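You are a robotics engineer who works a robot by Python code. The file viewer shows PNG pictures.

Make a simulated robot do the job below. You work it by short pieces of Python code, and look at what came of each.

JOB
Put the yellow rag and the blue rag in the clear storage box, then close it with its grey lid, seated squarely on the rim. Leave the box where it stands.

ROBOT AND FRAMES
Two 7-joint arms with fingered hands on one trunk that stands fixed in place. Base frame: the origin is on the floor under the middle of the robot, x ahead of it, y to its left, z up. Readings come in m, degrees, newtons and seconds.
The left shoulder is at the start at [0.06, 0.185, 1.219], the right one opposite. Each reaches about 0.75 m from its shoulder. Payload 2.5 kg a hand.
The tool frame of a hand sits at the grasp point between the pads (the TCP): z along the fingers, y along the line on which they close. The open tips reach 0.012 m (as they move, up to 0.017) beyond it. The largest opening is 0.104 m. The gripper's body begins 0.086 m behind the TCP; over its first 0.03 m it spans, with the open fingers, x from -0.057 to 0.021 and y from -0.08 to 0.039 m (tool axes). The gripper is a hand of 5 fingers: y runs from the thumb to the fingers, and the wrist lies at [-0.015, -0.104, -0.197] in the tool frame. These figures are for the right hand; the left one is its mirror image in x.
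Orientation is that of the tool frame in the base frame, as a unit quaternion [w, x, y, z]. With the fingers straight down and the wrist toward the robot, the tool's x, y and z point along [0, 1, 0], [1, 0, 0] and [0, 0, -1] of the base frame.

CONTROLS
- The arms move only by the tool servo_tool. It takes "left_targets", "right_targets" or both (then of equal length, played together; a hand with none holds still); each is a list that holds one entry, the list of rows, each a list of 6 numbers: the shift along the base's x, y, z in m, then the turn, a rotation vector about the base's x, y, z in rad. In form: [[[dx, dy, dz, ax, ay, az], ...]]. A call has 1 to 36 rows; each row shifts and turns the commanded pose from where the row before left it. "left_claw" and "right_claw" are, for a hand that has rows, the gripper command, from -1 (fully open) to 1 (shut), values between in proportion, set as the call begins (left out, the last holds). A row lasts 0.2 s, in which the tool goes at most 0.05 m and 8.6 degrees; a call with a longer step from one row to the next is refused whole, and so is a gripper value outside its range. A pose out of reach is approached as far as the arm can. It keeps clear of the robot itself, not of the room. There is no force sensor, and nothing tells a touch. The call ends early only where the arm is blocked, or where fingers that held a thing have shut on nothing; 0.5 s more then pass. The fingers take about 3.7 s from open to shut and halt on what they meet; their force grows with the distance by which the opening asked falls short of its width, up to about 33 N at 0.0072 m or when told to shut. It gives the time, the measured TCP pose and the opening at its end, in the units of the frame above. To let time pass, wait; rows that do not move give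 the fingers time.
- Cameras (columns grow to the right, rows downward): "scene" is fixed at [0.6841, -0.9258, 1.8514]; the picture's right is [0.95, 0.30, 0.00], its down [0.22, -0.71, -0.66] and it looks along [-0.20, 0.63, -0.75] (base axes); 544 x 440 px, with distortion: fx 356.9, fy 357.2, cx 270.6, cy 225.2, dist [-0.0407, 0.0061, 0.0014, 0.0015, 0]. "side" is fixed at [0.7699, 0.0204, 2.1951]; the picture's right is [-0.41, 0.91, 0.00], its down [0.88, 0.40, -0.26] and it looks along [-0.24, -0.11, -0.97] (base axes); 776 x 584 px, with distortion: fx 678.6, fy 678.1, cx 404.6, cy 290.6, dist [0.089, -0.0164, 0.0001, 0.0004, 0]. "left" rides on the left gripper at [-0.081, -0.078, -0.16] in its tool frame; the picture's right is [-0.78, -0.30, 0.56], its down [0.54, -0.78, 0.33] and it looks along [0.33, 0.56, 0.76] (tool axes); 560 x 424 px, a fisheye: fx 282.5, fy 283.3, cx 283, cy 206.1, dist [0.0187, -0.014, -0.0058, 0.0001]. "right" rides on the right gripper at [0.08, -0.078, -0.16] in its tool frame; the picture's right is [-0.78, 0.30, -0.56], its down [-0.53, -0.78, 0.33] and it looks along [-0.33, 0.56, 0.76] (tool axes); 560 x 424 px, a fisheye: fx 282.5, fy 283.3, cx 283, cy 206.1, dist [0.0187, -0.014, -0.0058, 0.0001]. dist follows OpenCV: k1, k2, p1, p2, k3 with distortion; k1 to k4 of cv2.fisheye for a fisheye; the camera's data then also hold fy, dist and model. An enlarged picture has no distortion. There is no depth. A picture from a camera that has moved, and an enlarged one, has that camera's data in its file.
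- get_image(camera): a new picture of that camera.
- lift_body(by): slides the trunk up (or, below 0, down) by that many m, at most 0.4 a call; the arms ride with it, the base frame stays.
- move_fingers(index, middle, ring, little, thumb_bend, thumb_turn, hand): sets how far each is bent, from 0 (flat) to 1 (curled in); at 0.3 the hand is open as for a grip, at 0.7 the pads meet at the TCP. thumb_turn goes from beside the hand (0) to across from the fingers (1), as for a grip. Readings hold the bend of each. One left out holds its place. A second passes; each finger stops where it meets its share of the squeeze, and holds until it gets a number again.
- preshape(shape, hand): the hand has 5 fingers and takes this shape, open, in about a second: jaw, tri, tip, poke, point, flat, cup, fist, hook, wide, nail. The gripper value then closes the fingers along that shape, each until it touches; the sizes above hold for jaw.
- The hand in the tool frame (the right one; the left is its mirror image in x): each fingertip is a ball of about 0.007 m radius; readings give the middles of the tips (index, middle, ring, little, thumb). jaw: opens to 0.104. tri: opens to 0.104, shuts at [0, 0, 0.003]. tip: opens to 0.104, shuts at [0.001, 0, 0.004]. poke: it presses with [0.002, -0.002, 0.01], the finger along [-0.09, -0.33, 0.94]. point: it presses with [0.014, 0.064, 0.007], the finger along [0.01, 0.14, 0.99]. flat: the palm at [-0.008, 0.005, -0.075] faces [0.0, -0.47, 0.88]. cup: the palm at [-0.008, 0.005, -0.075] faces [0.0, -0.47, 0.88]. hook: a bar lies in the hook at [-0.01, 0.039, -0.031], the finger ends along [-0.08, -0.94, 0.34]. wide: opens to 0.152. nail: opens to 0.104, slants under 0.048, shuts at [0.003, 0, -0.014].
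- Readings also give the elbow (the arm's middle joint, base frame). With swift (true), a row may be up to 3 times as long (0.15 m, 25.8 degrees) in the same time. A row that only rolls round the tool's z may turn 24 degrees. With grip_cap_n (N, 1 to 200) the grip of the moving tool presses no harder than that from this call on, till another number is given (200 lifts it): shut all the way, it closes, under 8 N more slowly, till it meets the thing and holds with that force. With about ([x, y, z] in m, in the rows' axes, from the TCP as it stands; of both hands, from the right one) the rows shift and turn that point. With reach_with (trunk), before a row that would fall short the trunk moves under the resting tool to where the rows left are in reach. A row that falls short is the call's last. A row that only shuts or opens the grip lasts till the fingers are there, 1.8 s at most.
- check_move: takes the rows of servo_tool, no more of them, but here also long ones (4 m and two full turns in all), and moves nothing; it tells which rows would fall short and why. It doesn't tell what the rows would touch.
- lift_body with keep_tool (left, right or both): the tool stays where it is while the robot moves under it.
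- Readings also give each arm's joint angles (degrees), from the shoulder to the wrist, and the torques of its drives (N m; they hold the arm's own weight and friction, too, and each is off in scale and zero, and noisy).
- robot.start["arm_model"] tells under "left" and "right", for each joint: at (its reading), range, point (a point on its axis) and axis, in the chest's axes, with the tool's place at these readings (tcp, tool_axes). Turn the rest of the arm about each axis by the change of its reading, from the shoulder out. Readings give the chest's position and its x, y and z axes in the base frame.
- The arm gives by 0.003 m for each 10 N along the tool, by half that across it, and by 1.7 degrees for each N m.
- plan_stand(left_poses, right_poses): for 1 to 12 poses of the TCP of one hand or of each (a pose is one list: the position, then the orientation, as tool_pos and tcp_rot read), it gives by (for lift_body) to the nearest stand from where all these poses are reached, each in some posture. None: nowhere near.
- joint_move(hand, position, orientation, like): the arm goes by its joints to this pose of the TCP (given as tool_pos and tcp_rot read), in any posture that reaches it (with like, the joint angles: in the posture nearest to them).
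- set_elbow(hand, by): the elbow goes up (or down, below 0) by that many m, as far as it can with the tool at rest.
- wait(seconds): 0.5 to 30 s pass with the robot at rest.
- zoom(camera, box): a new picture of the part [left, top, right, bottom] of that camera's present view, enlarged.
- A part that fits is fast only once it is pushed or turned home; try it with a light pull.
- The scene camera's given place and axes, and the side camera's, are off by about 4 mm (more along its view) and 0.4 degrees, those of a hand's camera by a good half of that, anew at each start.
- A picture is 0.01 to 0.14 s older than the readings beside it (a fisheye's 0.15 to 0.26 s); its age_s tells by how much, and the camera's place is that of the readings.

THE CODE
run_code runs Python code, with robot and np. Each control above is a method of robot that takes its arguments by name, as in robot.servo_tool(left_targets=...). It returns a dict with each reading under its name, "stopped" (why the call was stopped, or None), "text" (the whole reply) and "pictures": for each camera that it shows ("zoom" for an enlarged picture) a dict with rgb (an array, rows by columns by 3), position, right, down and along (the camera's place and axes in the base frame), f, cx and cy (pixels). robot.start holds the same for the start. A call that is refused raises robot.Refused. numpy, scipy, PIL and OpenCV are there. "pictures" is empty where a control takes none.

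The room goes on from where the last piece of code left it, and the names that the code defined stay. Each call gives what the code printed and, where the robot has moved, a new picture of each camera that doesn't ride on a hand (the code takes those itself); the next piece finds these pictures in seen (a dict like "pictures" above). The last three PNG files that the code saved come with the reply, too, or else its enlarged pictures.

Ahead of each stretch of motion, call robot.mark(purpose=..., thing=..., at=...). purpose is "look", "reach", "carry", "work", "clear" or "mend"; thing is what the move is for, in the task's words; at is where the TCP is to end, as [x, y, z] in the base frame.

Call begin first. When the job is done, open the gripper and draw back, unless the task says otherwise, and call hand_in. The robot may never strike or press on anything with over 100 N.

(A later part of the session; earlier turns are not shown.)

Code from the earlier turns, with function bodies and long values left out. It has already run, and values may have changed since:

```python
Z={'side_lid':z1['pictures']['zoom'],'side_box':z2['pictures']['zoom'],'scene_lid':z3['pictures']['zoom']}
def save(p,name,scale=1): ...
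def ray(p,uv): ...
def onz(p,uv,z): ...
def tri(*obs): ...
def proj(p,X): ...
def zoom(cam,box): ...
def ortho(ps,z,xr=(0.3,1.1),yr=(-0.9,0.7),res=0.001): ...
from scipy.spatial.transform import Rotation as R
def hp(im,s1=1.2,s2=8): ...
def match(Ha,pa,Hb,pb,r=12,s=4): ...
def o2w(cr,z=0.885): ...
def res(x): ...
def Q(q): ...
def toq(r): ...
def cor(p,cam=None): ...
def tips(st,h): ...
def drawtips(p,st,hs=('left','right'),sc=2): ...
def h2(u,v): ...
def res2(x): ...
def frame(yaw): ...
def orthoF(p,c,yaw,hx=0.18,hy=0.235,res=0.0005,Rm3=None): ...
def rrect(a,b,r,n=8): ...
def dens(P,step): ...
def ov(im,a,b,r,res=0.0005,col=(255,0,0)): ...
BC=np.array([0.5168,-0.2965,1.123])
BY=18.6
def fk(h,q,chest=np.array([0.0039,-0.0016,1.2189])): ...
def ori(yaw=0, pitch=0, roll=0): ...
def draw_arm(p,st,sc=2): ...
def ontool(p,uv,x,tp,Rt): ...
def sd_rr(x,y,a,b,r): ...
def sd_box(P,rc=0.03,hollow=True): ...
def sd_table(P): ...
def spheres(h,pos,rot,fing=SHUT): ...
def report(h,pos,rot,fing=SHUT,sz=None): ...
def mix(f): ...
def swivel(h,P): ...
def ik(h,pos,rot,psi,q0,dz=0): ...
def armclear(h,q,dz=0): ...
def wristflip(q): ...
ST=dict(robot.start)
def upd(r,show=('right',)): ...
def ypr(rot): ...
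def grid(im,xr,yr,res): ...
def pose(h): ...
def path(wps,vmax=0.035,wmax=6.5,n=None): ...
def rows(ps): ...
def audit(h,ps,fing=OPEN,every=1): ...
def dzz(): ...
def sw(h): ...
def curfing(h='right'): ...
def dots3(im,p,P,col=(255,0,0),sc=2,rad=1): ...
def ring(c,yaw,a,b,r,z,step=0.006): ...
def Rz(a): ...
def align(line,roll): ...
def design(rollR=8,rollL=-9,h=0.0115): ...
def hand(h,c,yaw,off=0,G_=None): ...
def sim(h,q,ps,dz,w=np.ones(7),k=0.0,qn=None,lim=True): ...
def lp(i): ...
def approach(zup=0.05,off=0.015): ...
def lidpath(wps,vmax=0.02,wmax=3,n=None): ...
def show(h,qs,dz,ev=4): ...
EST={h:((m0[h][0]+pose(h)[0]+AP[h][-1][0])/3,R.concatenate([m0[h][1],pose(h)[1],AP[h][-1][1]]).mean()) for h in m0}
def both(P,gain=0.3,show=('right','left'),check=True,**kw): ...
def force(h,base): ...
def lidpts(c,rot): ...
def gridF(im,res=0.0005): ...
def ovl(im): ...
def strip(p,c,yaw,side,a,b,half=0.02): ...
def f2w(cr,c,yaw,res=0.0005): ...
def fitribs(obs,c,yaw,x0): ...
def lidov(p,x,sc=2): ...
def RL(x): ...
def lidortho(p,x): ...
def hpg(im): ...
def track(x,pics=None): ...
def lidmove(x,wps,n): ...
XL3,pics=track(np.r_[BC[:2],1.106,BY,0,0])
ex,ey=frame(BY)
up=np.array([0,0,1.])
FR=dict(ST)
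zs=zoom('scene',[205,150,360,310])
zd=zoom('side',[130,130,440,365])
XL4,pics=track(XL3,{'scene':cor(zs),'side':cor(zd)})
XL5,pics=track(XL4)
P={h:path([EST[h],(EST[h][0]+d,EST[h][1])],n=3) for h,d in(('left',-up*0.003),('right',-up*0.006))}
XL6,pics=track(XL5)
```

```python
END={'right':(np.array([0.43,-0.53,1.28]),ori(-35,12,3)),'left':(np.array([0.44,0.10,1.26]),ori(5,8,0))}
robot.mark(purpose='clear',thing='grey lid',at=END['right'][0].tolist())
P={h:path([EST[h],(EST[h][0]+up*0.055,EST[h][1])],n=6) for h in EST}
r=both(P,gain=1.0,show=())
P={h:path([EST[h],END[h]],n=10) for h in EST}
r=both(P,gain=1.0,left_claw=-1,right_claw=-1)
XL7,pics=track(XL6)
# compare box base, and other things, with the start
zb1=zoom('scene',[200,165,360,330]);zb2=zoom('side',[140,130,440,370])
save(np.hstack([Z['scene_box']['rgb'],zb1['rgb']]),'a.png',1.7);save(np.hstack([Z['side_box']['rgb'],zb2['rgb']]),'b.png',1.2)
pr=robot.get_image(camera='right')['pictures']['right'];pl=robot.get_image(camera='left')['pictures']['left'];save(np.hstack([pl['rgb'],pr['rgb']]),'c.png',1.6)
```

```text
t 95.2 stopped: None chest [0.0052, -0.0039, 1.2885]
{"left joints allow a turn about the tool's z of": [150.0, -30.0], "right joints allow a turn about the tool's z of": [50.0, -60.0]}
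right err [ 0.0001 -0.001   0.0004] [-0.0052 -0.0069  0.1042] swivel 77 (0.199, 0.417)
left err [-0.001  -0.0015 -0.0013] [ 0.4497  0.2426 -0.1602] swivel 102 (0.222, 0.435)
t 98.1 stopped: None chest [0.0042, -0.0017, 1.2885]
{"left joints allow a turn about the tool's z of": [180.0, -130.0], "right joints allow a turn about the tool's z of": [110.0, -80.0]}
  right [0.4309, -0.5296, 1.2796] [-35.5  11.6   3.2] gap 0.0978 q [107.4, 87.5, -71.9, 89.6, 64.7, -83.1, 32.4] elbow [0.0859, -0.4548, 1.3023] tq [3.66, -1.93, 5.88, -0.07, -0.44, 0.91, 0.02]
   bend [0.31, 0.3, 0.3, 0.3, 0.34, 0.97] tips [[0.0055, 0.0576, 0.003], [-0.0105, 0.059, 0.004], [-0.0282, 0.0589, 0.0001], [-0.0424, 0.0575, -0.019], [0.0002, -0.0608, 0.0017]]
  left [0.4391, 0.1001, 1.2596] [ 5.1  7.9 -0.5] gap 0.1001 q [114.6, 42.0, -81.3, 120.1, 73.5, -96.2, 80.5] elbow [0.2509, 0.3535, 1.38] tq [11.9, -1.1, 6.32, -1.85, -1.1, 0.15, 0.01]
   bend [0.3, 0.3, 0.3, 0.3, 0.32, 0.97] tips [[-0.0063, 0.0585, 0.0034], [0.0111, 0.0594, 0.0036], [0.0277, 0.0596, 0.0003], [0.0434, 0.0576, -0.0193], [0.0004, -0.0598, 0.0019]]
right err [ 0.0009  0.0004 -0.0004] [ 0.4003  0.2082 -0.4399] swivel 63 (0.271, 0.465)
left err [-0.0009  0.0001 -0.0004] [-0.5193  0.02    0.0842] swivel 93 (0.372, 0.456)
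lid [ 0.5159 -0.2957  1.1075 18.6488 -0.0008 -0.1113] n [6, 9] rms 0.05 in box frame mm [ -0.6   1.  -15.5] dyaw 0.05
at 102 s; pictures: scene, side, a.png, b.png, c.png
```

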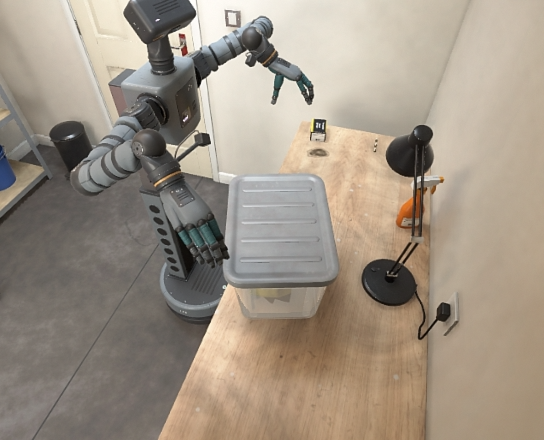

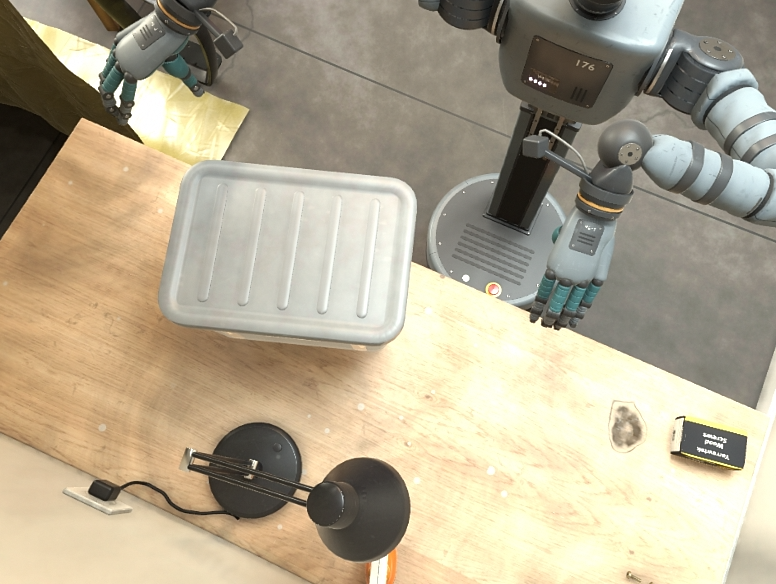

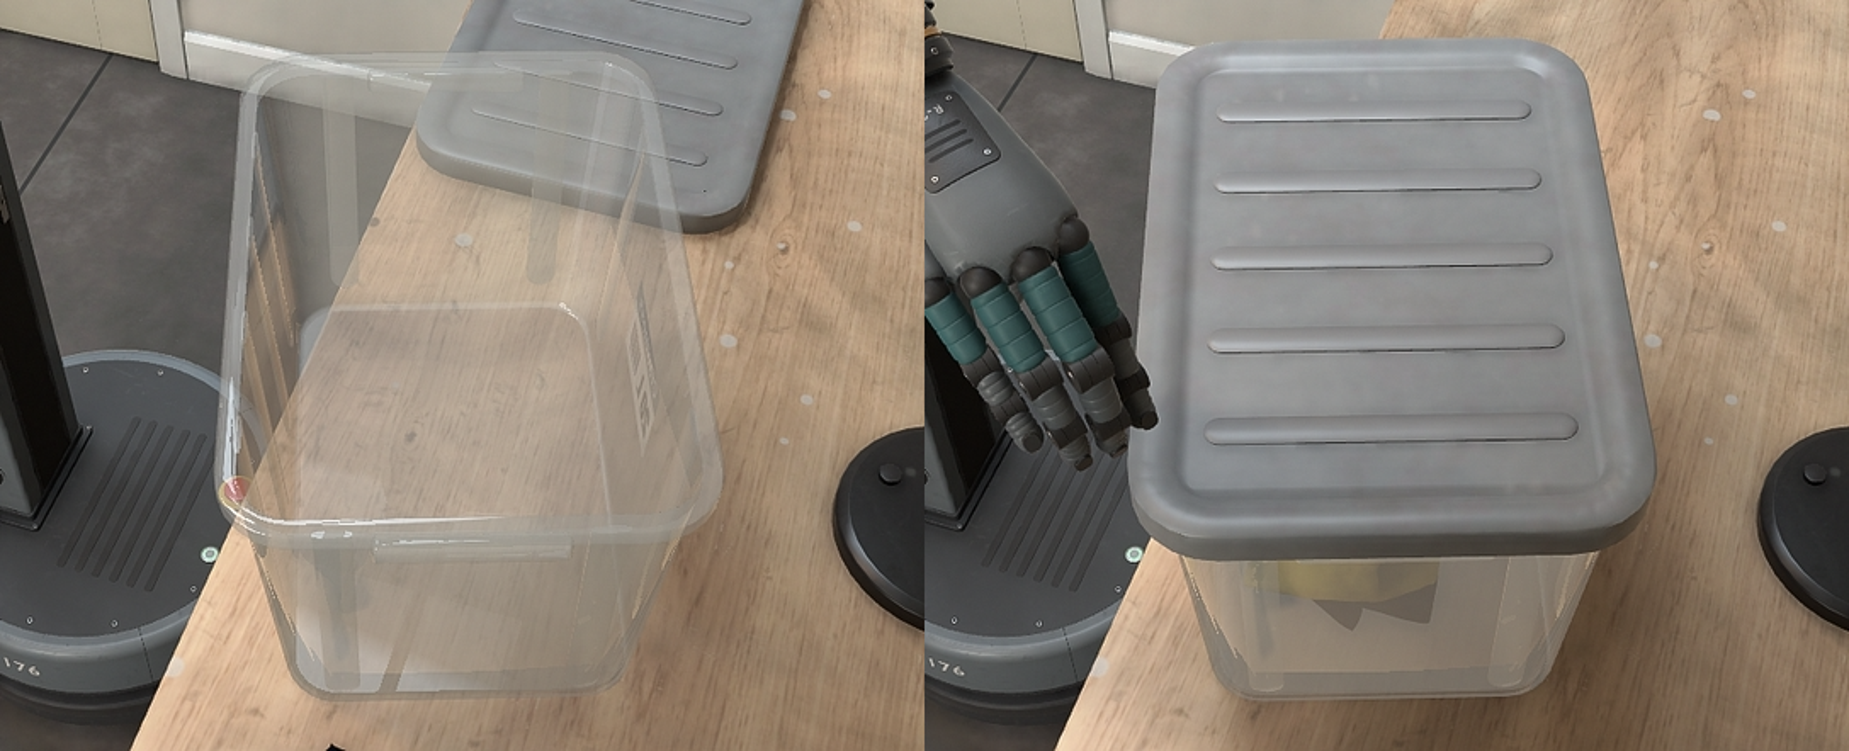

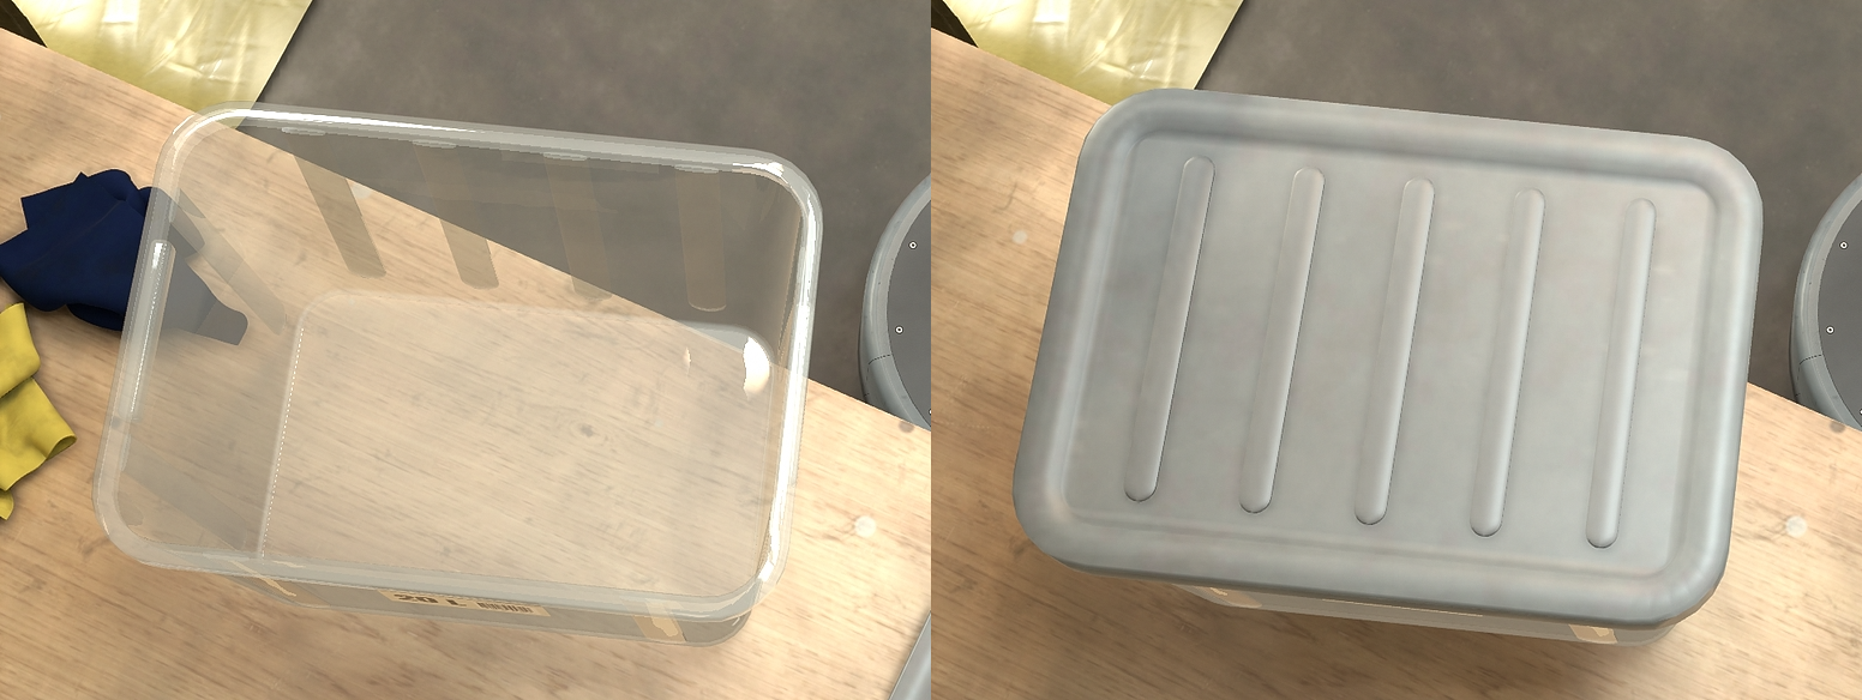

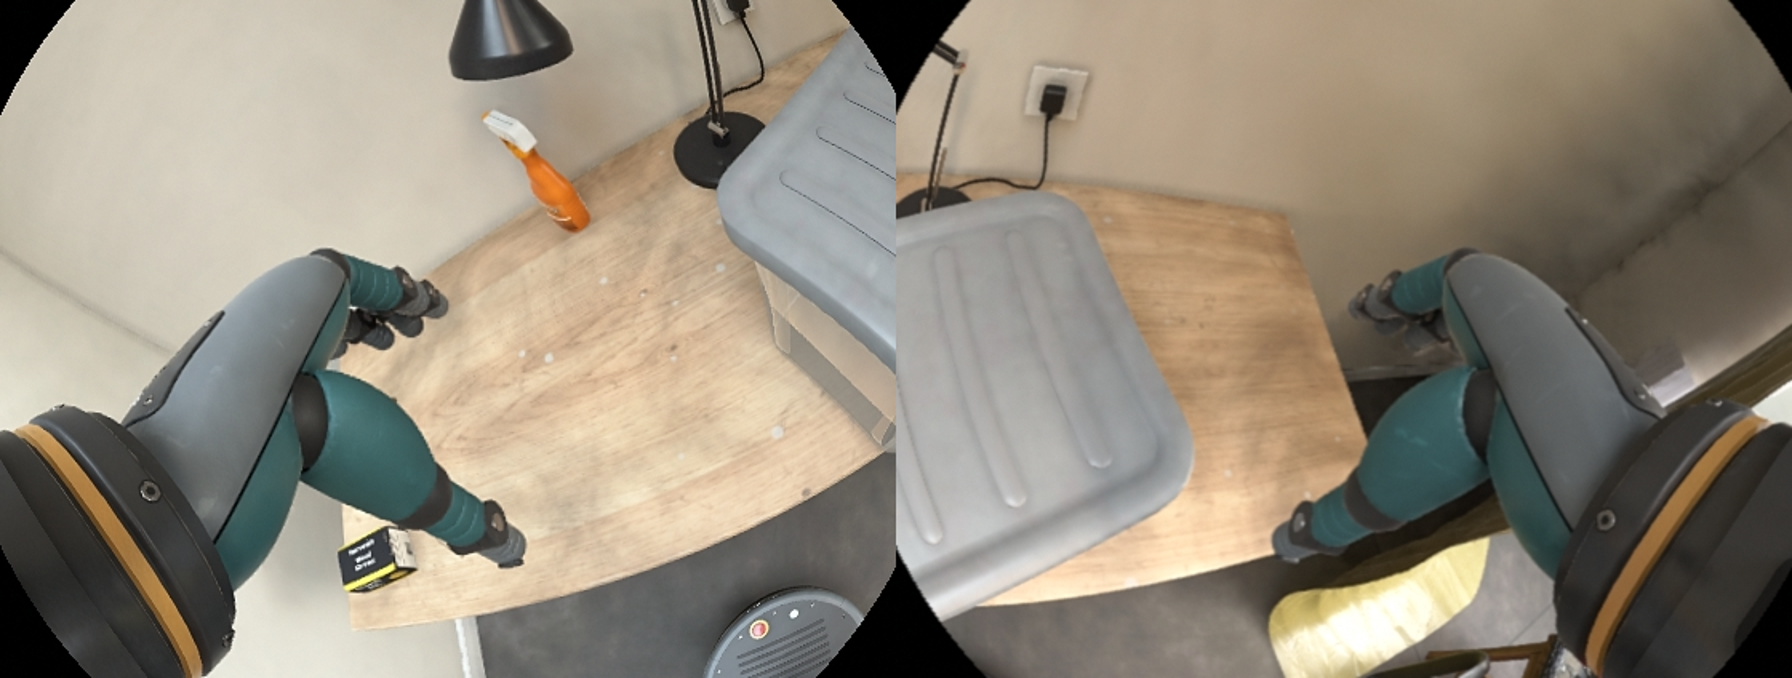

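Request:
hand_in()

```text
Handed in.
```

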